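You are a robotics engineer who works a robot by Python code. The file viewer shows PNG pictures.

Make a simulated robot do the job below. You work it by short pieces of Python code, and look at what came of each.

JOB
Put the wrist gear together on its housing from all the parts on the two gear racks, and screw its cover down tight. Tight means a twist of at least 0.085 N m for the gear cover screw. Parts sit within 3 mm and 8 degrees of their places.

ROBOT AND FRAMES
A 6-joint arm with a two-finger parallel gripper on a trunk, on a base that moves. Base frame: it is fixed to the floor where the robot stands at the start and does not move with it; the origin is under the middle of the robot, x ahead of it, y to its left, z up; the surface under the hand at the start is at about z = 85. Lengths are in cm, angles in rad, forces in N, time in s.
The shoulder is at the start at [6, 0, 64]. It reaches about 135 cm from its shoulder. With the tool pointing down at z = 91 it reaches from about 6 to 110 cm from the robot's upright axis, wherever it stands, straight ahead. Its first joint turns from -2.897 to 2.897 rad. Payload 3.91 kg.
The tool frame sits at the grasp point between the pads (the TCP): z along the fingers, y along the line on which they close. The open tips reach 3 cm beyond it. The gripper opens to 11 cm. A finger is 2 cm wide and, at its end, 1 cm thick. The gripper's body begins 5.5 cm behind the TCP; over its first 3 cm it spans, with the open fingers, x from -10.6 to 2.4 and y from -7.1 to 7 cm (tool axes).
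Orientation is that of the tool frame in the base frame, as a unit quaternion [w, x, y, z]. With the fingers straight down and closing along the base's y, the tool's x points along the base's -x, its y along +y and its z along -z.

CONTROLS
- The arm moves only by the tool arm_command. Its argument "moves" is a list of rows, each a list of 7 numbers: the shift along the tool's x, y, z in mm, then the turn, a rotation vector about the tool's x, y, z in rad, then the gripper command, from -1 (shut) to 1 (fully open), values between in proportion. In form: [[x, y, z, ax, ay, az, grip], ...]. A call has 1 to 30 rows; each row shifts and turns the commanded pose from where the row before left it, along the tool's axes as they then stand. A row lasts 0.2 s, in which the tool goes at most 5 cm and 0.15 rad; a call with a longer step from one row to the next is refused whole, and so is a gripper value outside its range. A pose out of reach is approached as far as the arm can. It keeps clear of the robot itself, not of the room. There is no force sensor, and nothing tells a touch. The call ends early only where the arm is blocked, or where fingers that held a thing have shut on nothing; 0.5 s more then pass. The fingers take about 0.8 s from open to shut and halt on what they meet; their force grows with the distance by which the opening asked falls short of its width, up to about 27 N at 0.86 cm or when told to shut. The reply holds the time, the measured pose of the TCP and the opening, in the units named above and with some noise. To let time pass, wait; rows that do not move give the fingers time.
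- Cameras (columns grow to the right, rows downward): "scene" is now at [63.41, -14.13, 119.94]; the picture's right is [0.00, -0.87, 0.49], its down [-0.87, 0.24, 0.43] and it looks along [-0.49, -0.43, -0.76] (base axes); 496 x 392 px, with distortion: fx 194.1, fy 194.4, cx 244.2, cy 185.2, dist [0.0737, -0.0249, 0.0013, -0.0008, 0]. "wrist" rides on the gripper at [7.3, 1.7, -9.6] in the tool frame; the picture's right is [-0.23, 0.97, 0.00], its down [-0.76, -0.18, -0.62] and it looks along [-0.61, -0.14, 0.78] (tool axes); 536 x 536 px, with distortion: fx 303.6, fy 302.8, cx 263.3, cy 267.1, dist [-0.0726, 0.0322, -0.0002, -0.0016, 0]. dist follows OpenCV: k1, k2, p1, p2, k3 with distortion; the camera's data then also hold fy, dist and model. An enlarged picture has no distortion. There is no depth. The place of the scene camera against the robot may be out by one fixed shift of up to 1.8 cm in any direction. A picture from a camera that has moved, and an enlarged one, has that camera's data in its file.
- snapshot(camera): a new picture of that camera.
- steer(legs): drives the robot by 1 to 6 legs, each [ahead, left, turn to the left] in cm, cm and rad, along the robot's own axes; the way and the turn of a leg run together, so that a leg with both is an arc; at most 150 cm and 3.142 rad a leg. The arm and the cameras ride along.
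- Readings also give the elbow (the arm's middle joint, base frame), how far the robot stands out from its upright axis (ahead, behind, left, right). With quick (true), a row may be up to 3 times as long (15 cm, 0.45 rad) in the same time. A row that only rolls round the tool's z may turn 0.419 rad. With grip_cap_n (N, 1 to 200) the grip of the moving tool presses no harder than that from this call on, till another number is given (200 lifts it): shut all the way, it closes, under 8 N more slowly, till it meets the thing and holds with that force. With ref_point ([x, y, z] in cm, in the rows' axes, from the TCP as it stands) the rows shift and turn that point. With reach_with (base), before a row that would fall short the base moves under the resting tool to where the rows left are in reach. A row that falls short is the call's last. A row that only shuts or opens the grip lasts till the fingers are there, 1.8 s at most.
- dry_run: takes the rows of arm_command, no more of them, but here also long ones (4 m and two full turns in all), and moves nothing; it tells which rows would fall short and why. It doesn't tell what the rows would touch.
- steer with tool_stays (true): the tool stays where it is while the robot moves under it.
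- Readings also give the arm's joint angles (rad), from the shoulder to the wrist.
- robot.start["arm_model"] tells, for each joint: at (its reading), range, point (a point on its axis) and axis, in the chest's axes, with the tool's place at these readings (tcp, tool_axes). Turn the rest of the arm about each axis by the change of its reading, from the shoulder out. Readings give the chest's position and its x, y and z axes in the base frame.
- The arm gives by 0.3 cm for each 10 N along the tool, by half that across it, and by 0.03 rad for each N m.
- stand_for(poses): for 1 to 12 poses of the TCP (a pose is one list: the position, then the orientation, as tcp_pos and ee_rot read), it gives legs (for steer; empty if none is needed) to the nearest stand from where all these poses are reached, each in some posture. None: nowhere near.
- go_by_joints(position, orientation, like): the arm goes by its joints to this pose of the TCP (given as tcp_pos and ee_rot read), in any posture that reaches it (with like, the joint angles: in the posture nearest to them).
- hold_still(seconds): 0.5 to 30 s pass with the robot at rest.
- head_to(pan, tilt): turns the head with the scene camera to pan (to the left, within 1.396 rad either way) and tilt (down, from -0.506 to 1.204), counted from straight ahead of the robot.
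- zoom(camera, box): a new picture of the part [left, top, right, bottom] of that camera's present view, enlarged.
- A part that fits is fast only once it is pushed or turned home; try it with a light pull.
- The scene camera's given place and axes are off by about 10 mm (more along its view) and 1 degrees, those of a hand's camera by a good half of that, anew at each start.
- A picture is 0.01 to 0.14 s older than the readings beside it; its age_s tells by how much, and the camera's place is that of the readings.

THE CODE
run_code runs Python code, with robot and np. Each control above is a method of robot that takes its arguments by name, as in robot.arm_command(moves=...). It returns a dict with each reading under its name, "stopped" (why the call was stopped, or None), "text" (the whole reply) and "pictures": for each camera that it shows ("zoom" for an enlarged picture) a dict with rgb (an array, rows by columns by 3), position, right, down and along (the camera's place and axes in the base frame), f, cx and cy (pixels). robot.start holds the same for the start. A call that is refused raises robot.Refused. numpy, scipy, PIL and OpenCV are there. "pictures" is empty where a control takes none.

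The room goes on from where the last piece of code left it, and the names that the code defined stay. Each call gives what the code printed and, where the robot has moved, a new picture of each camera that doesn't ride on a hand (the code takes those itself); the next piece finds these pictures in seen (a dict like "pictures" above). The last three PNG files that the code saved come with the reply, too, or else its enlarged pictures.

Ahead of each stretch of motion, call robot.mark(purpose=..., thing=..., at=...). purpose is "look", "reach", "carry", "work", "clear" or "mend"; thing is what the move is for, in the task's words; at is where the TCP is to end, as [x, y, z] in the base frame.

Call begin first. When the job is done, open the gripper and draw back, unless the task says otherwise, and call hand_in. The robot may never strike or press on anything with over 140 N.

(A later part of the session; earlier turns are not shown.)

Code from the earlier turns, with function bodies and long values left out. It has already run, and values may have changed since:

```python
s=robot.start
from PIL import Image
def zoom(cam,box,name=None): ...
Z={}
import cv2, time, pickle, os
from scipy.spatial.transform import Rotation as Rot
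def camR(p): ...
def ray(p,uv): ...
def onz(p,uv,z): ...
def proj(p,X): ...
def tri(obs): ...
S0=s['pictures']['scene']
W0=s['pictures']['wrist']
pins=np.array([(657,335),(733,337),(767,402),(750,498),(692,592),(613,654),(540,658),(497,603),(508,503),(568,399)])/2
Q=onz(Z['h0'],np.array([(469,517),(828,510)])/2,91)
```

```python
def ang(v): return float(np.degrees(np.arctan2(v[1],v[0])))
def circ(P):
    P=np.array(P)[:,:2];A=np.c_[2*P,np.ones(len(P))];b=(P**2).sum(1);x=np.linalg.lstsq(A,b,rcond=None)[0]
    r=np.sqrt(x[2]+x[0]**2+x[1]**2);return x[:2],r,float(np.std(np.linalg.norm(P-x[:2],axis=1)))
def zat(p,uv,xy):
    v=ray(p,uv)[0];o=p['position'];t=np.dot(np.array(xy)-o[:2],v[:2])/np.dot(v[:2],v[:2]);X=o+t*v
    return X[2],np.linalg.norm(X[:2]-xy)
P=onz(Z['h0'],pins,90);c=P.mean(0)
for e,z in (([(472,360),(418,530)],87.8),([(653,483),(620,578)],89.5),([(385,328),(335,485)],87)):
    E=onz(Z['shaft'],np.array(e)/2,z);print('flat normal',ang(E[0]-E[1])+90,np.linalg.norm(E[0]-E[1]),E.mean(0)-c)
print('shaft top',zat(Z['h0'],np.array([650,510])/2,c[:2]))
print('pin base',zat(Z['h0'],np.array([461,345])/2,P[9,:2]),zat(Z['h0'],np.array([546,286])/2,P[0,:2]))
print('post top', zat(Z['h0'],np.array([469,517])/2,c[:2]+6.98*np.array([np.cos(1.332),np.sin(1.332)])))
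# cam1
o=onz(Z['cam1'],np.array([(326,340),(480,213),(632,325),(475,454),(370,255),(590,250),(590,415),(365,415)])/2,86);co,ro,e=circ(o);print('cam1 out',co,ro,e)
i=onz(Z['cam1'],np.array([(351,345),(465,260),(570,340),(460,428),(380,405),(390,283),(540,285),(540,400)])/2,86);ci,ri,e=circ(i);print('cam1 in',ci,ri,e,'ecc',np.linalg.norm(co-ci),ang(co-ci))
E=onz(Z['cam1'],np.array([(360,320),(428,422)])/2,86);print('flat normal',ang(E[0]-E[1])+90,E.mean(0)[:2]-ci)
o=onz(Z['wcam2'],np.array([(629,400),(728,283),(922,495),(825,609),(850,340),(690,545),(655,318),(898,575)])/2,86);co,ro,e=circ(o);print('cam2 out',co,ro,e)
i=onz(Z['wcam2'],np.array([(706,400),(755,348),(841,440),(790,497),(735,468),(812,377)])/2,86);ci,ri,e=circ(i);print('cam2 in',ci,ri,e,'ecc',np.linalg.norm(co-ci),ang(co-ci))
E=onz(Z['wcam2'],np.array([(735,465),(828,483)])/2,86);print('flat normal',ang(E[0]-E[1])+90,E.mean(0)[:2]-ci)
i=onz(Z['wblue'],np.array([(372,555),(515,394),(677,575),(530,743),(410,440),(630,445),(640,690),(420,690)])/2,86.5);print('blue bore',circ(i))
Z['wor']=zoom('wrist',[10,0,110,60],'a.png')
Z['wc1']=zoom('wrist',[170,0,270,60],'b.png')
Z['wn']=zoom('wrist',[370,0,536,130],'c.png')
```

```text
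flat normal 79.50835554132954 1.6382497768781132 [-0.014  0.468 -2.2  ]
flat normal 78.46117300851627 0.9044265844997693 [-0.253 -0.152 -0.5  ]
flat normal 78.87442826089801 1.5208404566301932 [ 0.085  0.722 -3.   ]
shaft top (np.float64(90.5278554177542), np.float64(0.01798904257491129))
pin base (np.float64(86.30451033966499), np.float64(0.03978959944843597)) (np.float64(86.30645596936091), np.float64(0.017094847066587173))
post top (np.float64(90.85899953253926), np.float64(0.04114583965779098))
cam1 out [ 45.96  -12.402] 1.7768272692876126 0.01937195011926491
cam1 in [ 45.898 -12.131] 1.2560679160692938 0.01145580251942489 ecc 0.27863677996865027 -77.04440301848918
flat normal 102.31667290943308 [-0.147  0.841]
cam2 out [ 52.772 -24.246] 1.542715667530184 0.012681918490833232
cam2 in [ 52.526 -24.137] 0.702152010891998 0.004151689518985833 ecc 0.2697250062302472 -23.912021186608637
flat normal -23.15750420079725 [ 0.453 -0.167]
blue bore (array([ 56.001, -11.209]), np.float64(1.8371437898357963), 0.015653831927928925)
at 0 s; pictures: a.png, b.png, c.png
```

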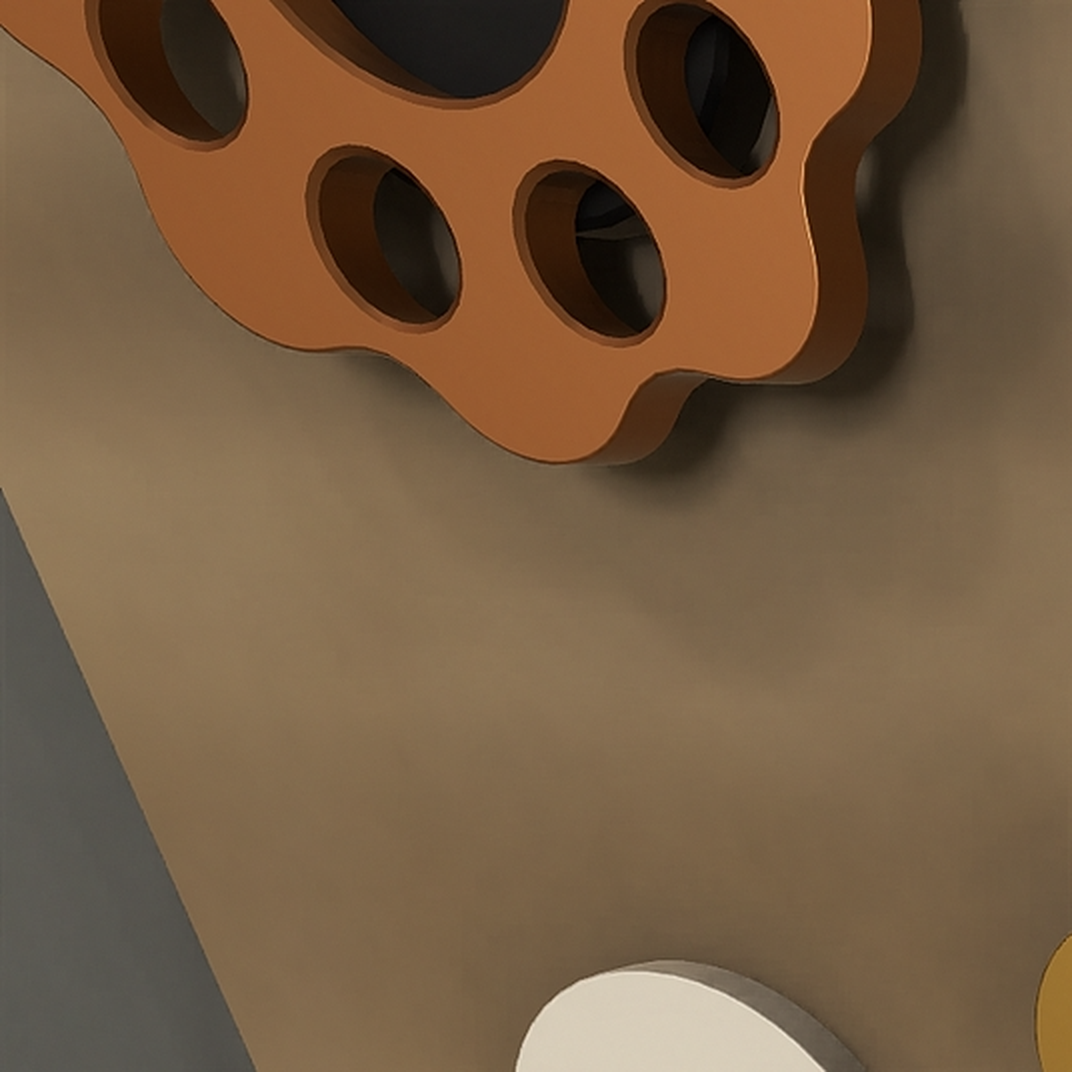

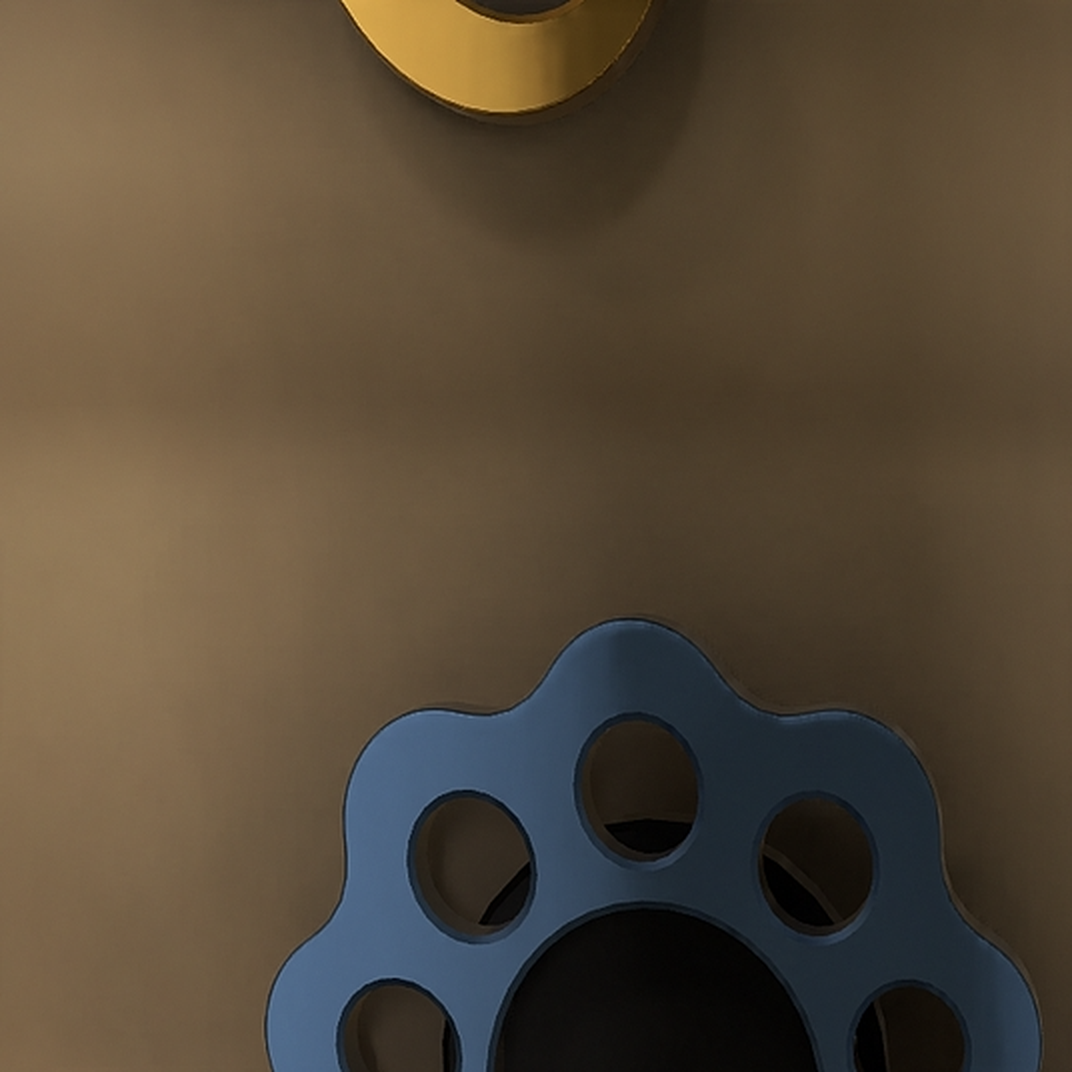

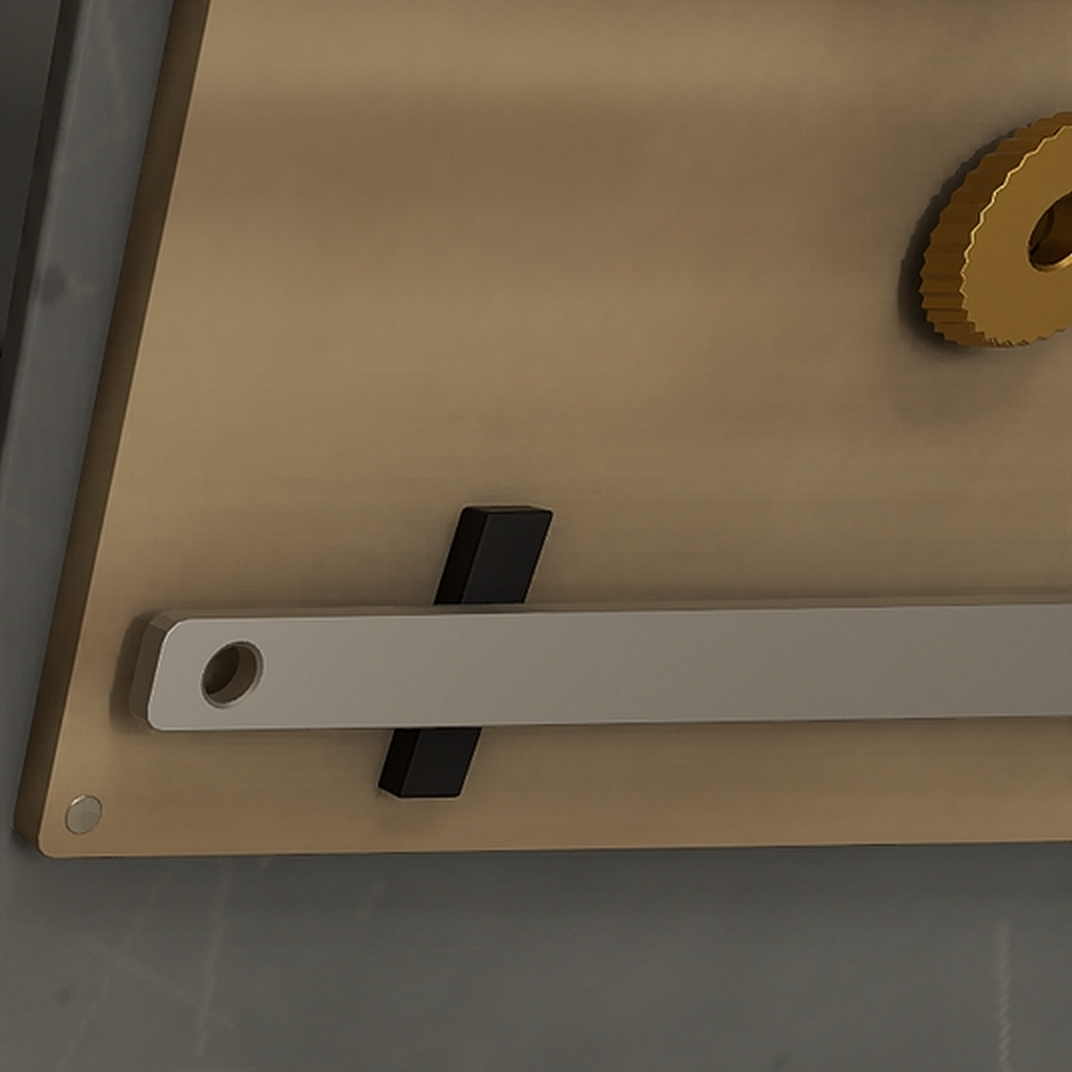

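```python
R0=np.diag([-1.,1.,-1.])
def Rpsi(psi): return Rot.from_euler('z',psi,degrees=True).as_matrix()@R0
def q2R(q): return Rot.from_quat([q[1],q[2],q[3],q[0]]).as_matrix()
def psi_of(R): M=R@R0.T; return float(np.degrees(np.arctan2(M[1,0]-M[0,1],M[0,0]+M[1,1])))
def g_of(w): return float(np.clip(w/11.0*2-1,-1,1))
CMD=dict(p=np.array(s['tcp_pos'],float),R=R0.copy(),g=1.0)
LOG=[];LAST=dict(s)
def report(r):
    global LAST
    LAST=r
    R=q2R(r['ee_rot']);p=np.array(r['tcp_pos'])
    LOG.append(dict(t=r['time'],p=p,R=R,cp=CMD['p'].copy(),cR=CMD['R'].copy(),w=r['grip_width'],j=r.get('joint angles')))
    print('t',r['time'],'tcp',p,'psi %.2f'%psi_of(R),'w',r['grip_width'],'err',p-CMD['p'],'rot err',Rot.from_matrix(R@CMD['R'].T).as_rotvec(),'stopped',r['stopped'],'j',r.get('joint angles'))
def rows_for(poses):
    p,R=CMD['p'],CMD['R'];rows=[]
    for (p2,R2,g) in poses:
        rows.append([*(R.T@(p2-p)*10),*Rot.from_matrix(R.T@R2).as_rotvec(),g]);p,R=p2,R2
    return [[float(x) for x in r] for r in rows]
def send(poses,**kw):
    for i in range(0,len(poses),30):
        ch=poses[i:i+30]
        r=robot.arm_command(moves=rows_for(ch),**kw)
        CMD['p'],CMD['R'],CMD['g']=np.array(ch[-1][0],float),ch[-1][1].copy(),ch[-1][2]
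        report(r)
        if r['stopped']: print(r['text']);break
    return r
def path(pts,dpsi=0,R=None,w=None,v=4.0,wv=0.13,blend=3.0,gspan=(0,0.7),rspan=(0,1),nmin=1):
    P=[CMD['p']]+[np.array(x,float) for x in pts]
    D=[P[0]]
    for i in range(1,len(P)-1):
        a,b,c=P[i-1],P[i],P[i+1];la,lc=np.linalg.norm(b-a),np.linalg.norm(c-b)
        s0=b+(a-b)/la*min(blend,la/2);s1=b+(c-b)/lc*min(blend,lc/2)
        for t in np.linspace(0,1,12): D.append((1-t)**2*s0+2*t*(1-t)*b+t*t*s1)
    D.append(P[-1]);D=np.array(D)
    sl=np.r_[0,np.cumsum(np.linalg.norm(np.diff(D,axis=0),axis=1))];L=sl[-1]
    rv=np.array([0,0,np.radians(dpsi)]) if R is None else Rot.from_matrix(R@CMD['R'].T).as_rotvec()
    n=int(max(nmin,np.ceil(1.35*L/v),np.ceil(1.35*np.linalg.norm(rv)/wv/(rspan[1]-rspan[0]))))
    tt=np.linspace(0,1,401);vel=np.clip(np.minimum(tt,1-tt)/0.25,0,1);u=np.cumsum(vel);u=(u-u[0])/(u[-1]-u[0])
    g1=CMD['g'] if w is None else g_of(w);out=[]
    for k in range(1,n+1):
        f=np.interp(k/n,tt,u)
        p=np.array([np.interp(f*L,sl,D[:,j]) for j in range(3)]) if L>1e-9 else D[-1]
        fr=np.clip((f-rspan[0])/(rspan[1]-rspan[0]),0,1);fg=np.clip((f-gspan[0])/(gspan[1]-gspan[0]),0,1)
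        out.append((p,Rot.from_rotvec(rv*fr).as_matrix()@CMD['R'],float(CMD['g']+(g1-CMD['g'])*fg)))
    return out
def go(pts,psi=None,cap=None,**kw):
    if psi is not None: kw['dpsi']=(psi-psi_of(CMD['R'])+180)%360-180
    return send(path(pts,**kw),**({} if cap is None else dict(grip_cap_n=cap)))
bs=onz(Z['blue'],np.array([500,403])/2,86.5)[0];bw=onz(Z['wblue'],np.array([523,570])/2,86.5)[0]
c1=np.array([45.96,-12.4,86])+bw-bs;print(c1)
robot.mark(purpose='reach',thing='lower eccentric cam',at=[float(c1[0]),float(c1[1]),101.0])
r=go([[c1[0],c1[1],101]],psi=0,w=7)
print(r['text'])
for k,p in r['pictures'].items(): print(k,{a:(b if a!='rgb' else b.shape) for a,b in p.items()})
def snap(cam,name=None,sc=2):
    p=robot.snapshot(camera=cam)['pictures'][cam]
    if name: Image.fromarray(p['rgb']).resize((p['rgb'].shape[1]*sc,p['rgb'].shape[0]*sc),Image.LANCZOS).save(name)
    return p
W1=snap('wrist','a.png');S1=snap('scene','b.png',3)
print(W1['position'],S1['position'])
```

```text
[45.996 -9.856 86.   ]
t 2.6 tcp [ 45.83  -9.78 101.19] psi 0.00 w 6.96 err [-0.166  0.076  0.19 ] rot err [0.002 0.006 0.   ] stopped None j [0.243, -0.314, 0.0, 1.969, 0.0, 1.491, -0.243]
time: 2.6
tcp_pos: [45.83, -9.78, 101.19]
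ee_rot: [-0.003, 0.0, 1.0, 0.001]
grip_width: 6.96
joint angles: [0.243, -0.314, 0.0, 1.969, 0.0, 1.491, -0.243]
elbow: [-7.66, 3.05, 121.92]
joints allow a turn about the tool's z of: [3.142, -2.618]
robot x, y, heading: [-0.01, -0.19, 0.004]
stands out: [57.0, 30.5, 30.5, 30.5]
chest position: [6.23, -0.14, 64.05]
chest axes: [[1.0, 0.0, -0.0014], [0.0, 1.0, 0.0001], [0.0014, -0.0001, 1.0]]
head pan, tilt: [-0.513, 0.515]
[ 38.68  -7.94 110.84] [ 50.48 -15.68 103.81]
at 3 s; pictures: scene, a.png, b.png
```

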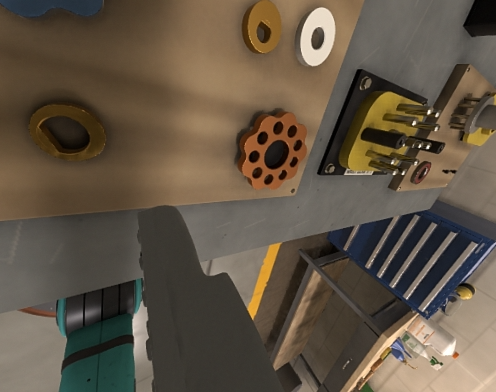

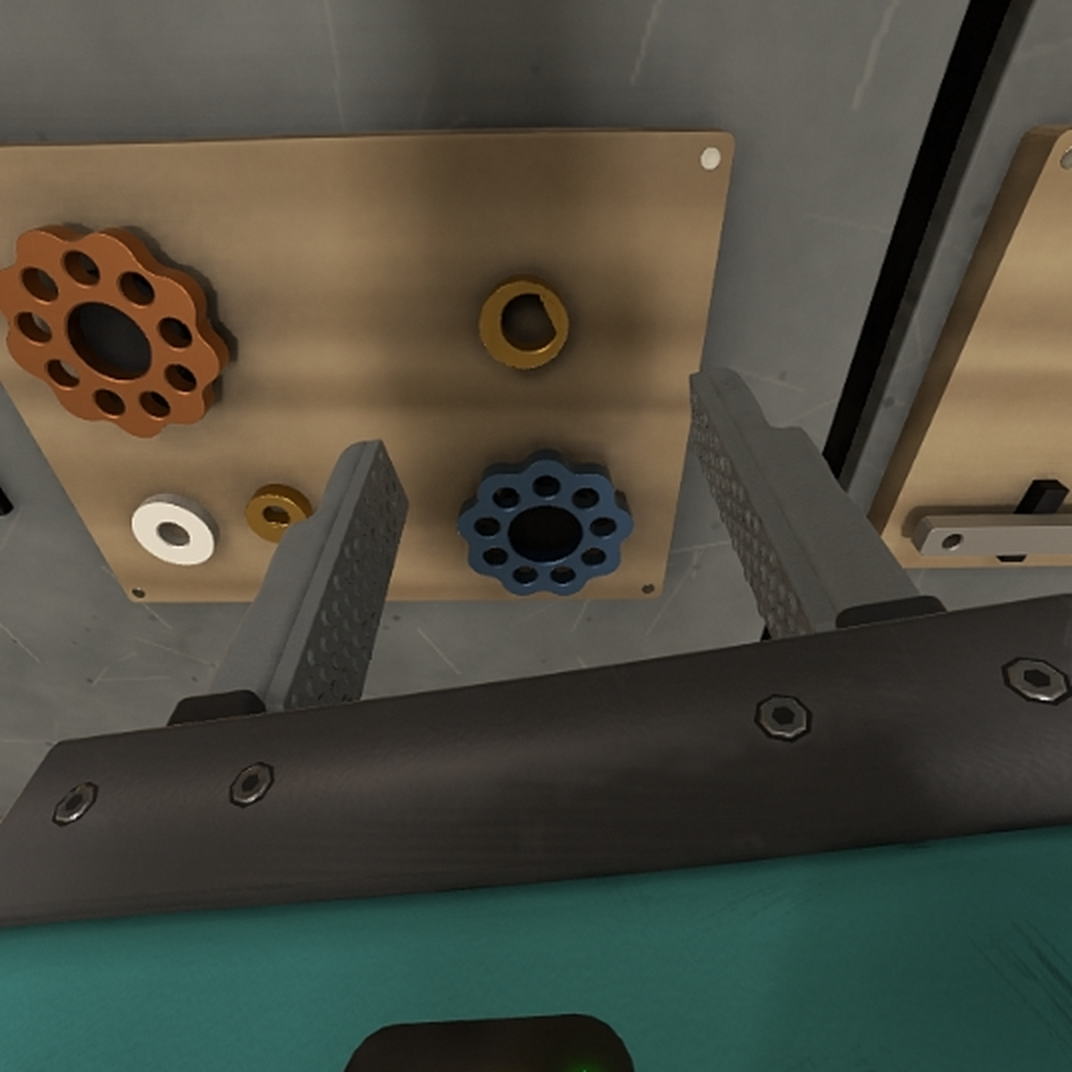

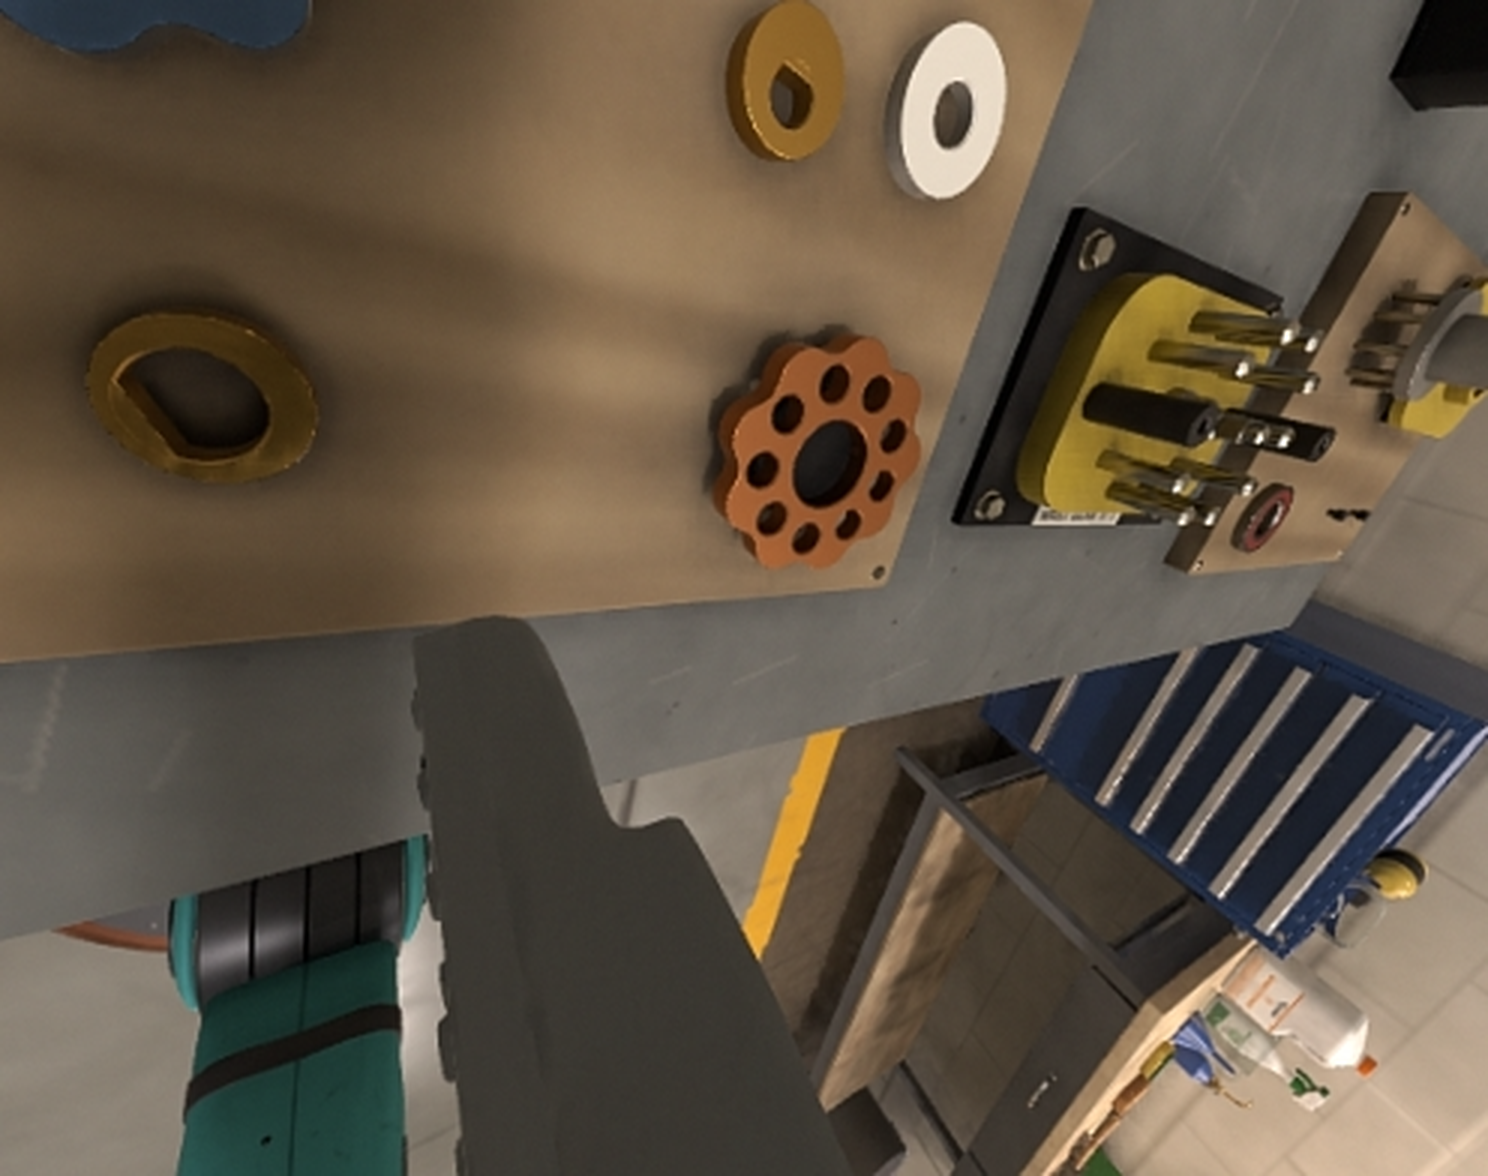

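```python
def zc(cam,c,half,name=None,sc=2):
    hy=half if cam=='wrist' else half*392/496
    W,H=(536,536) if cam=='wrist' else (496,392)
    cx=min(max(c[0],half),W-half);cy=min(max(c[1],hy),H-hy)
    r=robot.zoom(camera=cam,box=[float(cx-half),float(cy-hy),float(cx+half),float(cy+hy)])
    p=r['pictures']['zoom'];p['cam']=cam
    if name: Image.fromarray(p['rgb']).resize((p['rgb'].shape[1]*sc,p['rgb'].shape[0]*sc),Image.LANCZOS).save(name)
    return p
Z1={}
Z1['cam1']=zc('wrist',(262,162),44,'a.png')
Z1['blue']=zc('wrist',(272,262),52,'b.png')
Z1['orange']=zc('wrist',(60,165),62,'c.png')
Z1['cam2']=zc('wrist',(108,270),50)
Z1['lf']=zc('wrist',(180,245),45);Z1['rf']=zc('wrist',(375,215),45)
Z1['scr']=zc('wrist',(350,80),45)
Z1['s_h']=zc('scene',(385,125),70);Z1['s_cam1']=zc('scene',(68,132),50);Z1['s_or']=zc('scene',(272,152),55);Z1['s_cam2']=zc('scene',(290,40),55)
Z1['s_lab']=zc('scene',(360,170),30)
```

```text
at 3 s; pictures: a.png, b.png, c.png
```

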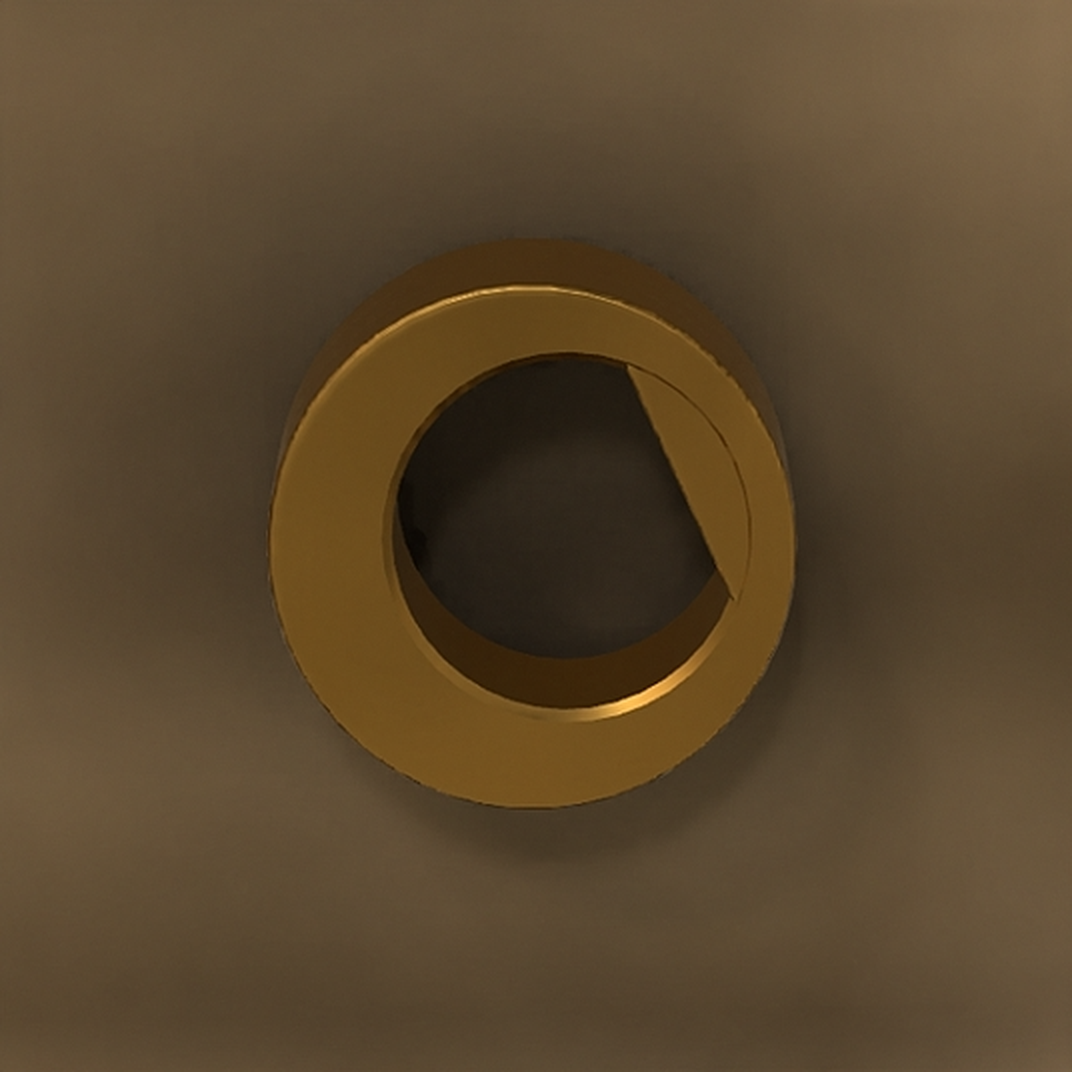

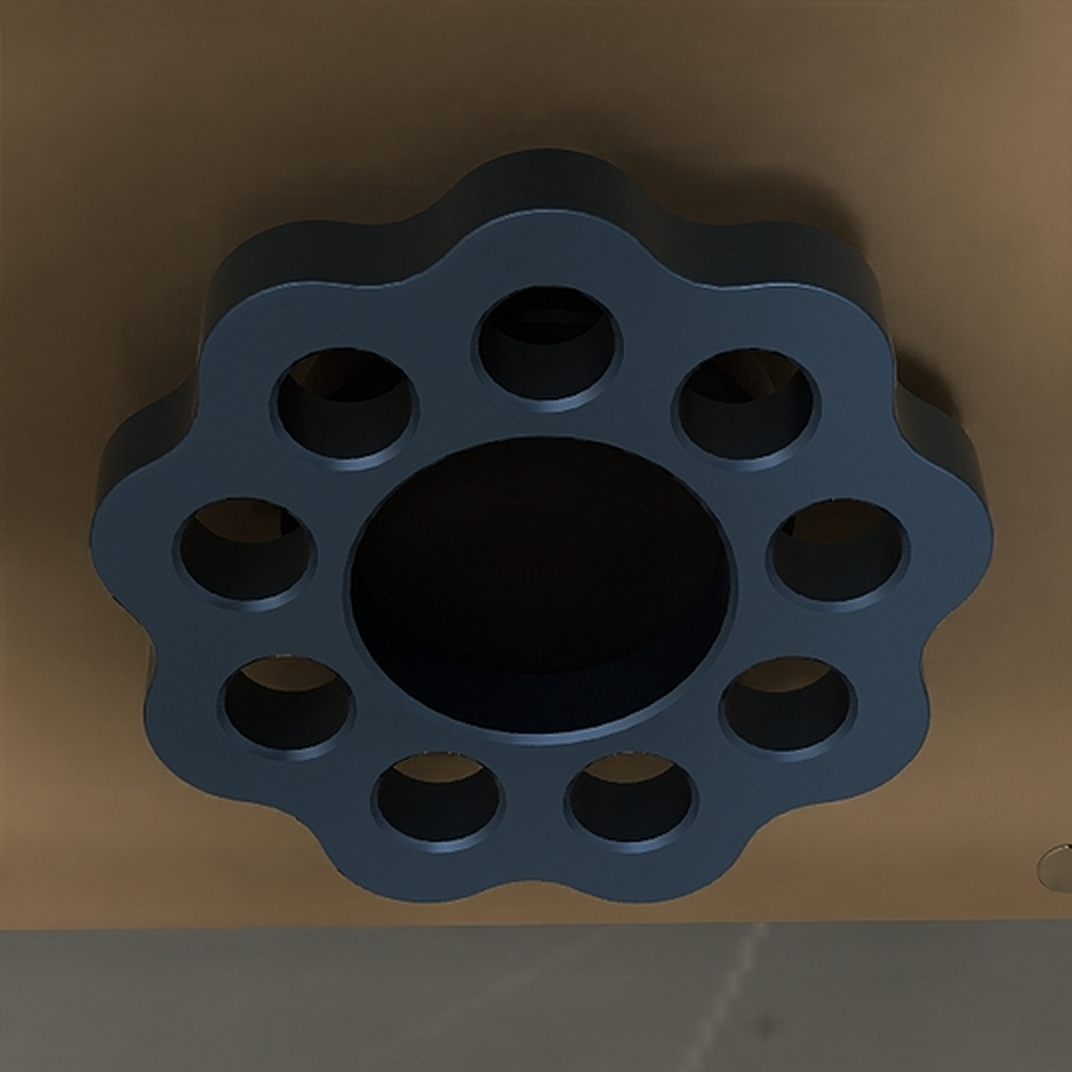

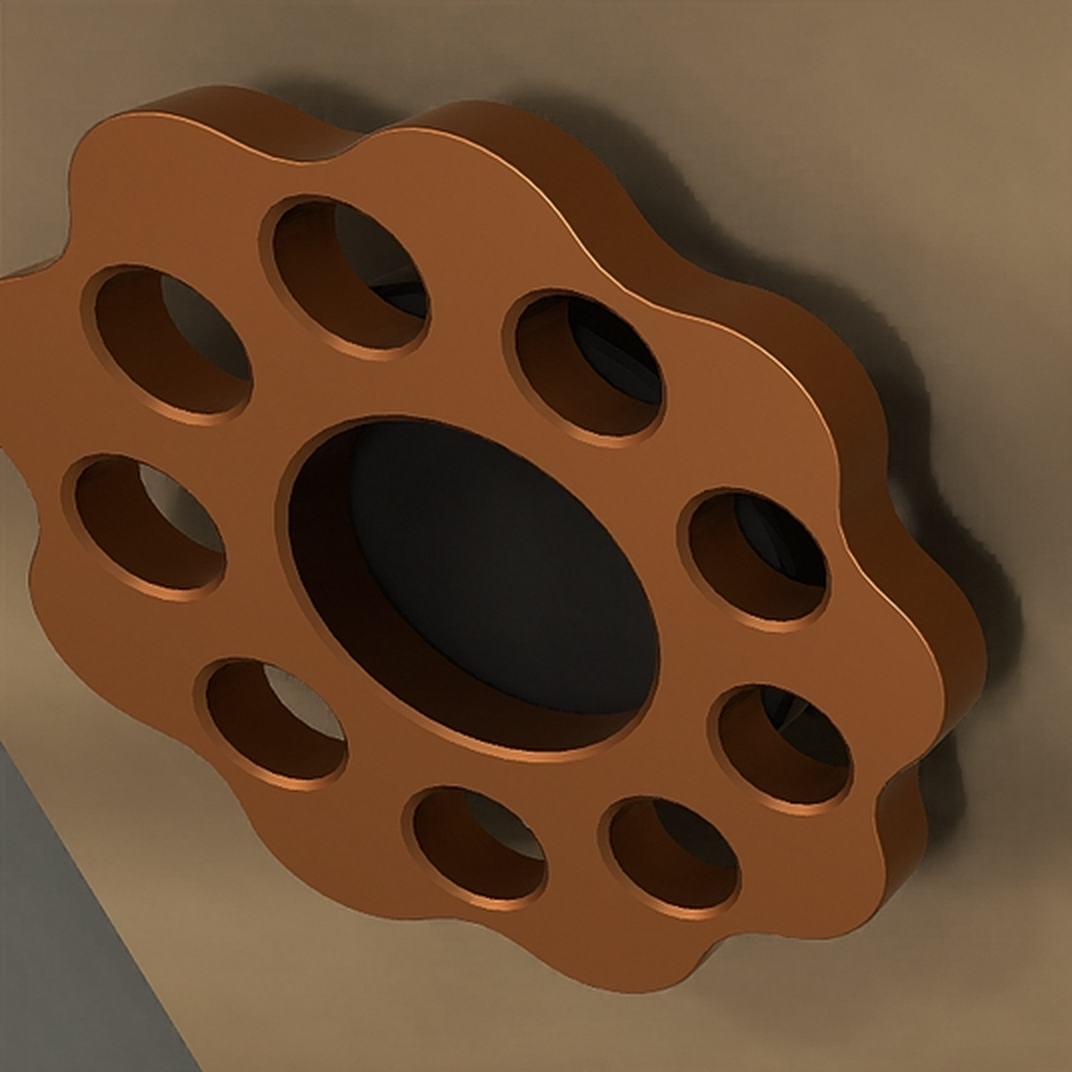

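```python
from scipy.ndimage import map_coordinates, gaussian_filter
def rv(v): return cv2.Rodrigues(np.asarray(v,float))[0]
# nominal wrist mount from readings
tn=np.array([7.3,1.7,-9.6])
Rn=Rot.from_matrix([q2R(s['ee_rot']).T@camR(W0),LOG[0]['R'].T@camR(W1)]).mean().as_matrix()
print(Rn.T,Rot.from_matrix(Rn.T@q2R(s['ee_rot']).T@camR(W0)).as_rotvec())
PAR={};PRI={};ST={}
def par(n,v,sig=None):
    PAR[n]=np.array(v,float).ravel()
    if sig is not None: PRI[n]=(PAR[n].copy(),np.broadcast_to(np.array(sig,float),PAR[n].shape).copy())
def station(n,wp,w):
    ST[n]=dict(R=camR(wp),t=np.array(wp['position'],float),w=w)
    par('st%s'%n,np.zeros(6),[.03]*3+[.001]*3)
par('wrist',np.zeros(6),[.5]*3+[.01]*3);par('sc0',np.zeros(6),[2]*3+[.02]*3)
def tag(p,st,cal): p['st']=st;p['cal']=cal;return p
def hand(st,Q=None):
    Q=PAR if Q is None else Q
    d=Q['st%s'%st];R=rv(d[3:])@ST[st]['R']@Rn.T
    return R,ST[st]['t']+d[:3]-R@tn
MNT={}
def cpose(p,Q=None):
    Q=PAR if Q is None else Q
    R,t=hand(p['st'],Q);Rm,tm=MNT[p['cal']];c=Q[p['cal']]
    return R@rv(c[3:])@Rm,t+R@(tm+c[:3])
def cor(p):
    R,t=cpose(p);q=dict(p);q['position']=t;q['right'],q['down'],q['along']=R.T;return q
def pj(p,X,Q=None,pose=None):
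    R,t=cpose(p,Q) if pose is None else pose
    c=(np.asarray(X,float).reshape(-1,3)-t)@R;x=c[:,0]/c[:,2];y=c[:,1]/c[:,2]
    d=p.get('dist',None)
    if d is not None:
        r2=x*x+y*y; k=1+d[0]*r2+d[1]*r2*r2
        x,y=x*k+2*d[2]*x*y+d[3]*(r2+2*x*x), y*k+d[2]*(r2+2*y*y)+2*d[3]*x*y
    return np.c_[p['f']*x+p['cx'],p.get('fy',p['f'])*y+p['cy']]
station(0,W0,11.04);station(1,W1,6.96)
MNT['wrist']=(Rn,tn)
def mount(cal,p,st):
    R=ST[st]['R']@Rn.T;t=ST[st]['t']-R@tn;MNT[cal]=(R.T@camR(p),R.T@(p['position']-t));print(cal,MNT[cal][1],MNT[cal][0].T.ravel())
mount('sc0',S1,1);mount('sc0',S0,0)
tag(W0,0,'wrist');tag(S0,0,'sc0');tag(W1,1,'wrist');tag(S1,1,'sc0')
for k,p in Z.items(): tag(p,0,'wrist' if p['rgb'].shape[0]==536 else 'sc0')
for k,p in Z1.items(): tag(p,1,'wrist' if p['cam']=='wrist' else 'sc0')
# a model is f(Q,eye)->(points, tangents); 'eye' (fixed while solving) only picks what is visible
def findedges(p,fn,rad,thr=4.0,mask=None):
    if 'sm' not in p: p['sm']=gaussian_filter(np.sqrt(p['rgb'].astype(float)+4)*16,(0.8,0.8,0))
    eye=cpose(p)[1];X,T=fn(PAR,eye);u=pj(p,X);t=pj(p,X+1e-3*T)-u;t/=np.linalg.norm(t,axis=1,keepdims=True)+1e-12
    n=np.c_[-t[:,1],t[:,0]];sg=np.arange(-rad-1,rad+1.01,.5)
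    H,W=p['rgb'].shape[:2];prof=0
    for k in (-1,0,1):
        S=u[:,None]+k*t[:,None]+sg[None,:,None]*n[:,None]
        prof=prof+np.stack([map_coordinates(p['sm'][...,c],[S[...,1],S[...,0]],order=1,mode='nearest') for c in range(3)],-1)/3
    g=np.linalg.norm(prof[:,2:]-prof[:,:-2],axis=-1);s2=sg[1:-1]
    pk=np.zeros_like(g);pk[:,1:-1]=g[:,1:-1]*((g[:,1:-1]>=g[:,2:])&(g[:,1:-1]>=g[:,:-2]))
    i=np.argmax(pk*np.exp(-.5*(s2/(0.8*rad))**2),1).clip(1,len(s2)-2);r=np.arange(len(u))
    a,b,c=g[r,i-1],g[r,i],g[r,i+1];off=s2[i]+.5*np.clip(.5*(a-c)/(a-2*b+c-1e-9),-1,1)
    ok=(pk[r,i]>thr)&(u[:,0]>3)&(u[:,0]<W-4)&(u[:,1]>3)&(u[:,1]<H-4)
    if mask is not None: ok&=mask(p,X,eye)
    return dict(p=p,fn=fn,eye=eye,ok=ok,n=n[ok],e=(u+off[:,None]*n)[ok],u=u)
def solve(free,edges=(),points=(),rads=(10,5,3,2),verbose=True,neff=40):
    # free: names or (name, indices)
    fr=[(f,np.arange(len(PAR[f]))) if isinstance(f,str) else (f[0],np.array(f[1])) for f in free]
    def unpack(x):
        Q=dict(PAR);k=0
        for n,ix in fr: v=Q[n].copy();v[ix]=x[k:k+len(ix)];Q[n]=v;k+=len(ix)
        return Q
    def eres(o,Q): return ((pj(o['p'],o['fn'](Q,o['eye'])[0][o['ok']],Q)-o['e'])*o['n']).sum(1)
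    for rad in (rads if edges else (1,)*3):
        O=[findedges(e[0],e[1],rad,**(e[2] if len(e)>2 else {})) for e in edges]
        x=np.concatenate([PAR[n][ix] for n,ix in fr])
        for it in range(3):
            Q=unpack(x);sc=max(0.5,rad/(2+2*it))
            Wt=[np.sqrt(min(1,neff/max(1,o['ok'].sum())))/0.5/np.sqrt(1+(eres(o,Q)/sc)**2) for o in O]
            def f(x):
                Q=unpack(x);r=[eres(o,Q)*w for o,w in zip(O,Wt)]
                r+=[((pj(p,fn(Q),Q)-np.array(uv).reshape(-1,2))/sg).ravel() for p,fn,uv,sg in points]
                r+=[((Q[n]-PRI[n][0])/PRI[n][1])[ix] for n,ix in fr if n in PRI]
                return np.concatenate(r)
            r0=f(x);J=np.stack([(f(x+1e-5*np.eye(len(x))[i])-r0)/1e-5 for i in range(len(x))],1)
            Hs=J.T@J+1e-6*np.eye(len(x));x=x-np.linalg.solve(Hs,J.T@r0)
        Q=unpack(x);fin=[eres(o,Q) for o in O];PAR.update(Q)
    sd=np.sqrt(np.diag(np.linalg.inv(Hs)));k=0
    if verbose:
        for n,ix in fr: print(n,np.array2string(PAR[n],precision=4),'+-',np.array2string(sd[k:k+len(ix)],precision=3));k+=len(ix)
        print('edges',[(len(r),round(float(np.median(abs(r))),2)) for r in fin if len(r)])
        if points: print('pts',[round(float(np.abs(pj(p,fn(PAR))-np.array(uv).reshape(-1,2)).max()),1) for p,fn,uv,sg in points])
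    return O
def draw(p,fns,name,sc=2,mask=None):
    im=np.array(Image.fromarray(p['rgb']).resize((p['rgb'].shape[1]*sc,p['rgb'].shape[0]*sc),Image.LANCZOS))
    cols=[(0,255,0),(255,0,255),(0,255,255),(255,0,0),(255,255,255)]
    for k,fn in enumerate(fns):
        eye=cpose(p)[1];X=fn(PAR,eye)[0]
        if mask is not None: X=X[mask(p,X,eye)]
        for u in pj(p,X):
            if abs(u).max()<5000: cv2.circle(im,(int(round((u[0]+.5)*sc-.5)),int(round((u[1]+.5)*sc-.5))),1,cols[k%5],-1)
    Image.fromarray(im).save(name)
def ring(cx,cy,z,r,n=48,a0=0,a1=360):
    a=np.radians(np.linspace(a0,a1,n,endpoint=(a1-a0)<360));N=np.c_[np.cos(a),np.sin(a),0*a]
    return np.array([cx,cy,z])+r*N,np.c_[-N[:,1],N[:,0],0*a],N
def opose(v):  # x,y,z,yaw(deg),tiltx,tilty
    return rv([v[4],v[5],0])@rv([0,0,np.radians(v[3])]),v[:3]
def placed(local,name,st=None):
    # st given: the pose is in the hand's frame (turned upright: same axes as the base at psi=0)
    def P_(Q):
        R,t=opose(Q[name])
        if st is not None:
            Rh,th=hand(st,Q);Rh=Rh@R0;R,t=Rh@R,th+Rh@t
        return R,t
    def fn(Q,eye):
        Rf,tf=P_(PAR);X,T=local(Q,Rf.T@(eye-tf));R,t=P_(Q);return X@R.T+t,T@R.T
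    fn.pose=P_
    return fn
def cat(L): return np.concatenate([l[0] for l in L]),np.concatenate([l[1] for l in L])
def hole(cx,cy,z,r,c,eye,n=24,a0=0,a1=360):
    X,T,N=ring(cx,cy,z-c,r,n,a0,a1);v=eye-X;hid=(v[:,2]-(v*N).sum(1))<0
    return X+hid[:,None]*c*(N+[0,0,1]),T
def cyc(Rp,rp,e,n=180):
    t=np.linspace(0,2*np.pi,n,endpoint=False)
    P=np.c_[Rp*np.cos(t)+e*np.cos(10*t),Rp*np.sin(t)+e*np.sin(10*t),0*t]
    T=np.c_[-Rp*np.sin(t)-10*e*np.sin(10*t),Rp*np.cos(t)+10*e*np.cos(10*t),0*t];T/=np.linalg.norm(T,axis=1,keepdims=True)
    return P-rp*np.c_[T[:,1],-T[:,0],0*t],T
def disc_l(bore):
    def f(Q,eye):
        Rp,rp,e,Rh,rh,c=Q['disc'];L=[cyc(Rp,rp,e),hole(0,0,0,Q[bore][0],c,eye,48)]
        for k in range(9): a=np.radians(40*k);L.append(hole(Rh*np.cos(a),Rh*np.sin(a),0,rh,c,eye,20))
        return cat(L)
    return f
hb0=np.array([(507,285),(670,355),(758,527),(733,707),(615,820),(460,820),(330,708),(284,525),(352,355)])/2
hb1=np.array([(547,348),(746,408),(838,554),(789,707),(631,802),(438,802),(287,708),(245,554),(345,408)])/2
hs0=np.array([(504,594),(360,541),(271,416),(295,280),(423,205),(580,229),(691,332),(711,461),(638,562)])/2
ho1=np.array([(345,278),(584,368),(754,559),(780,748),(669,857),(475,847),(271,724),(144,527),(167,344)])/2
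for p,h in ((Z['wblue'],hb0),(Z1['blue'],hb1),(Z['blue'],hs0),(Z1['orange'],ho1)):
    P=onz(p,h,86.5);c=P.mean(0);print(c,np.linalg.norm(P-c,axis=1).mean(),[round(ang(x),1) for x in P-c])
print(np.mean([tri([(Z['wblue'],a),(Z1['blue'],b)])[0] for a,b in zip(hb0,hb1)],0),tri([(Z['wblue'],hb0[0]),(Z1['blue'],hb1[0])]))
def show(p,name,sc=2,gam=1): Image.fromarray((255*(p['rgb']/255.)**gam).astype(np.uint8)).resize((p['rgb'].shape[1]*sc,p['rgb'].shape[0]*sc),Image.LANCZOS).save(name)
show(Z1['lf'],'a.png');show(Z1['rf'],'b.png');show(Z1['s_h'],'c.png')
```

```text
[[-0.228  0.974  0.   ]
 [-0.761 -0.178 -0.624]
 [-0.607 -0.142  0.782]] [0.001 0.002 0.   ]
sc0 [-4.544 -6.032 -2.636] [-0.    -0.872 -0.489  0.871  0.24  -0.429  0.492 -0.426  0.759]
sc0 [-4.531 -6.102 -2.664] [ 0.002 -0.871 -0.492  0.871  0.243 -0.428  0.492 -0.428  0.758]
[ 56.006 -11.222  86.5  ] 2.8674790164039337 [166.8, 126.9, 86.6, 47.1, 6.7, -33.2, -73.1, -113.3, -153.2]
[ 57.665 -11.454  86.5  ] 2.9744625698595164 [166.7, 126.7, 86.8, 47.1, 6.7, -33.4, -73.2, -113.1, -153.2]
[ 55.873 -13.788  86.5  ] 2.9201992186308585 [166.0, 126.0, 85.4, 45.7, 5.5, -34.1, -74.2, -114.4, -154.5]
[ 43.432 -27.068  86.5  ] 2.988179085156309 [164.0, 123.7, 83.7, 44.0, 3.9, -36.1, -76.2, -116.2, -156.1]
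[ 55.736 -11.01   88.971] (array([ 53.116, -10.393,  89.012]), [0.085, 0.085])
at 3 s; pictures: a.png, b.png, c.png
```

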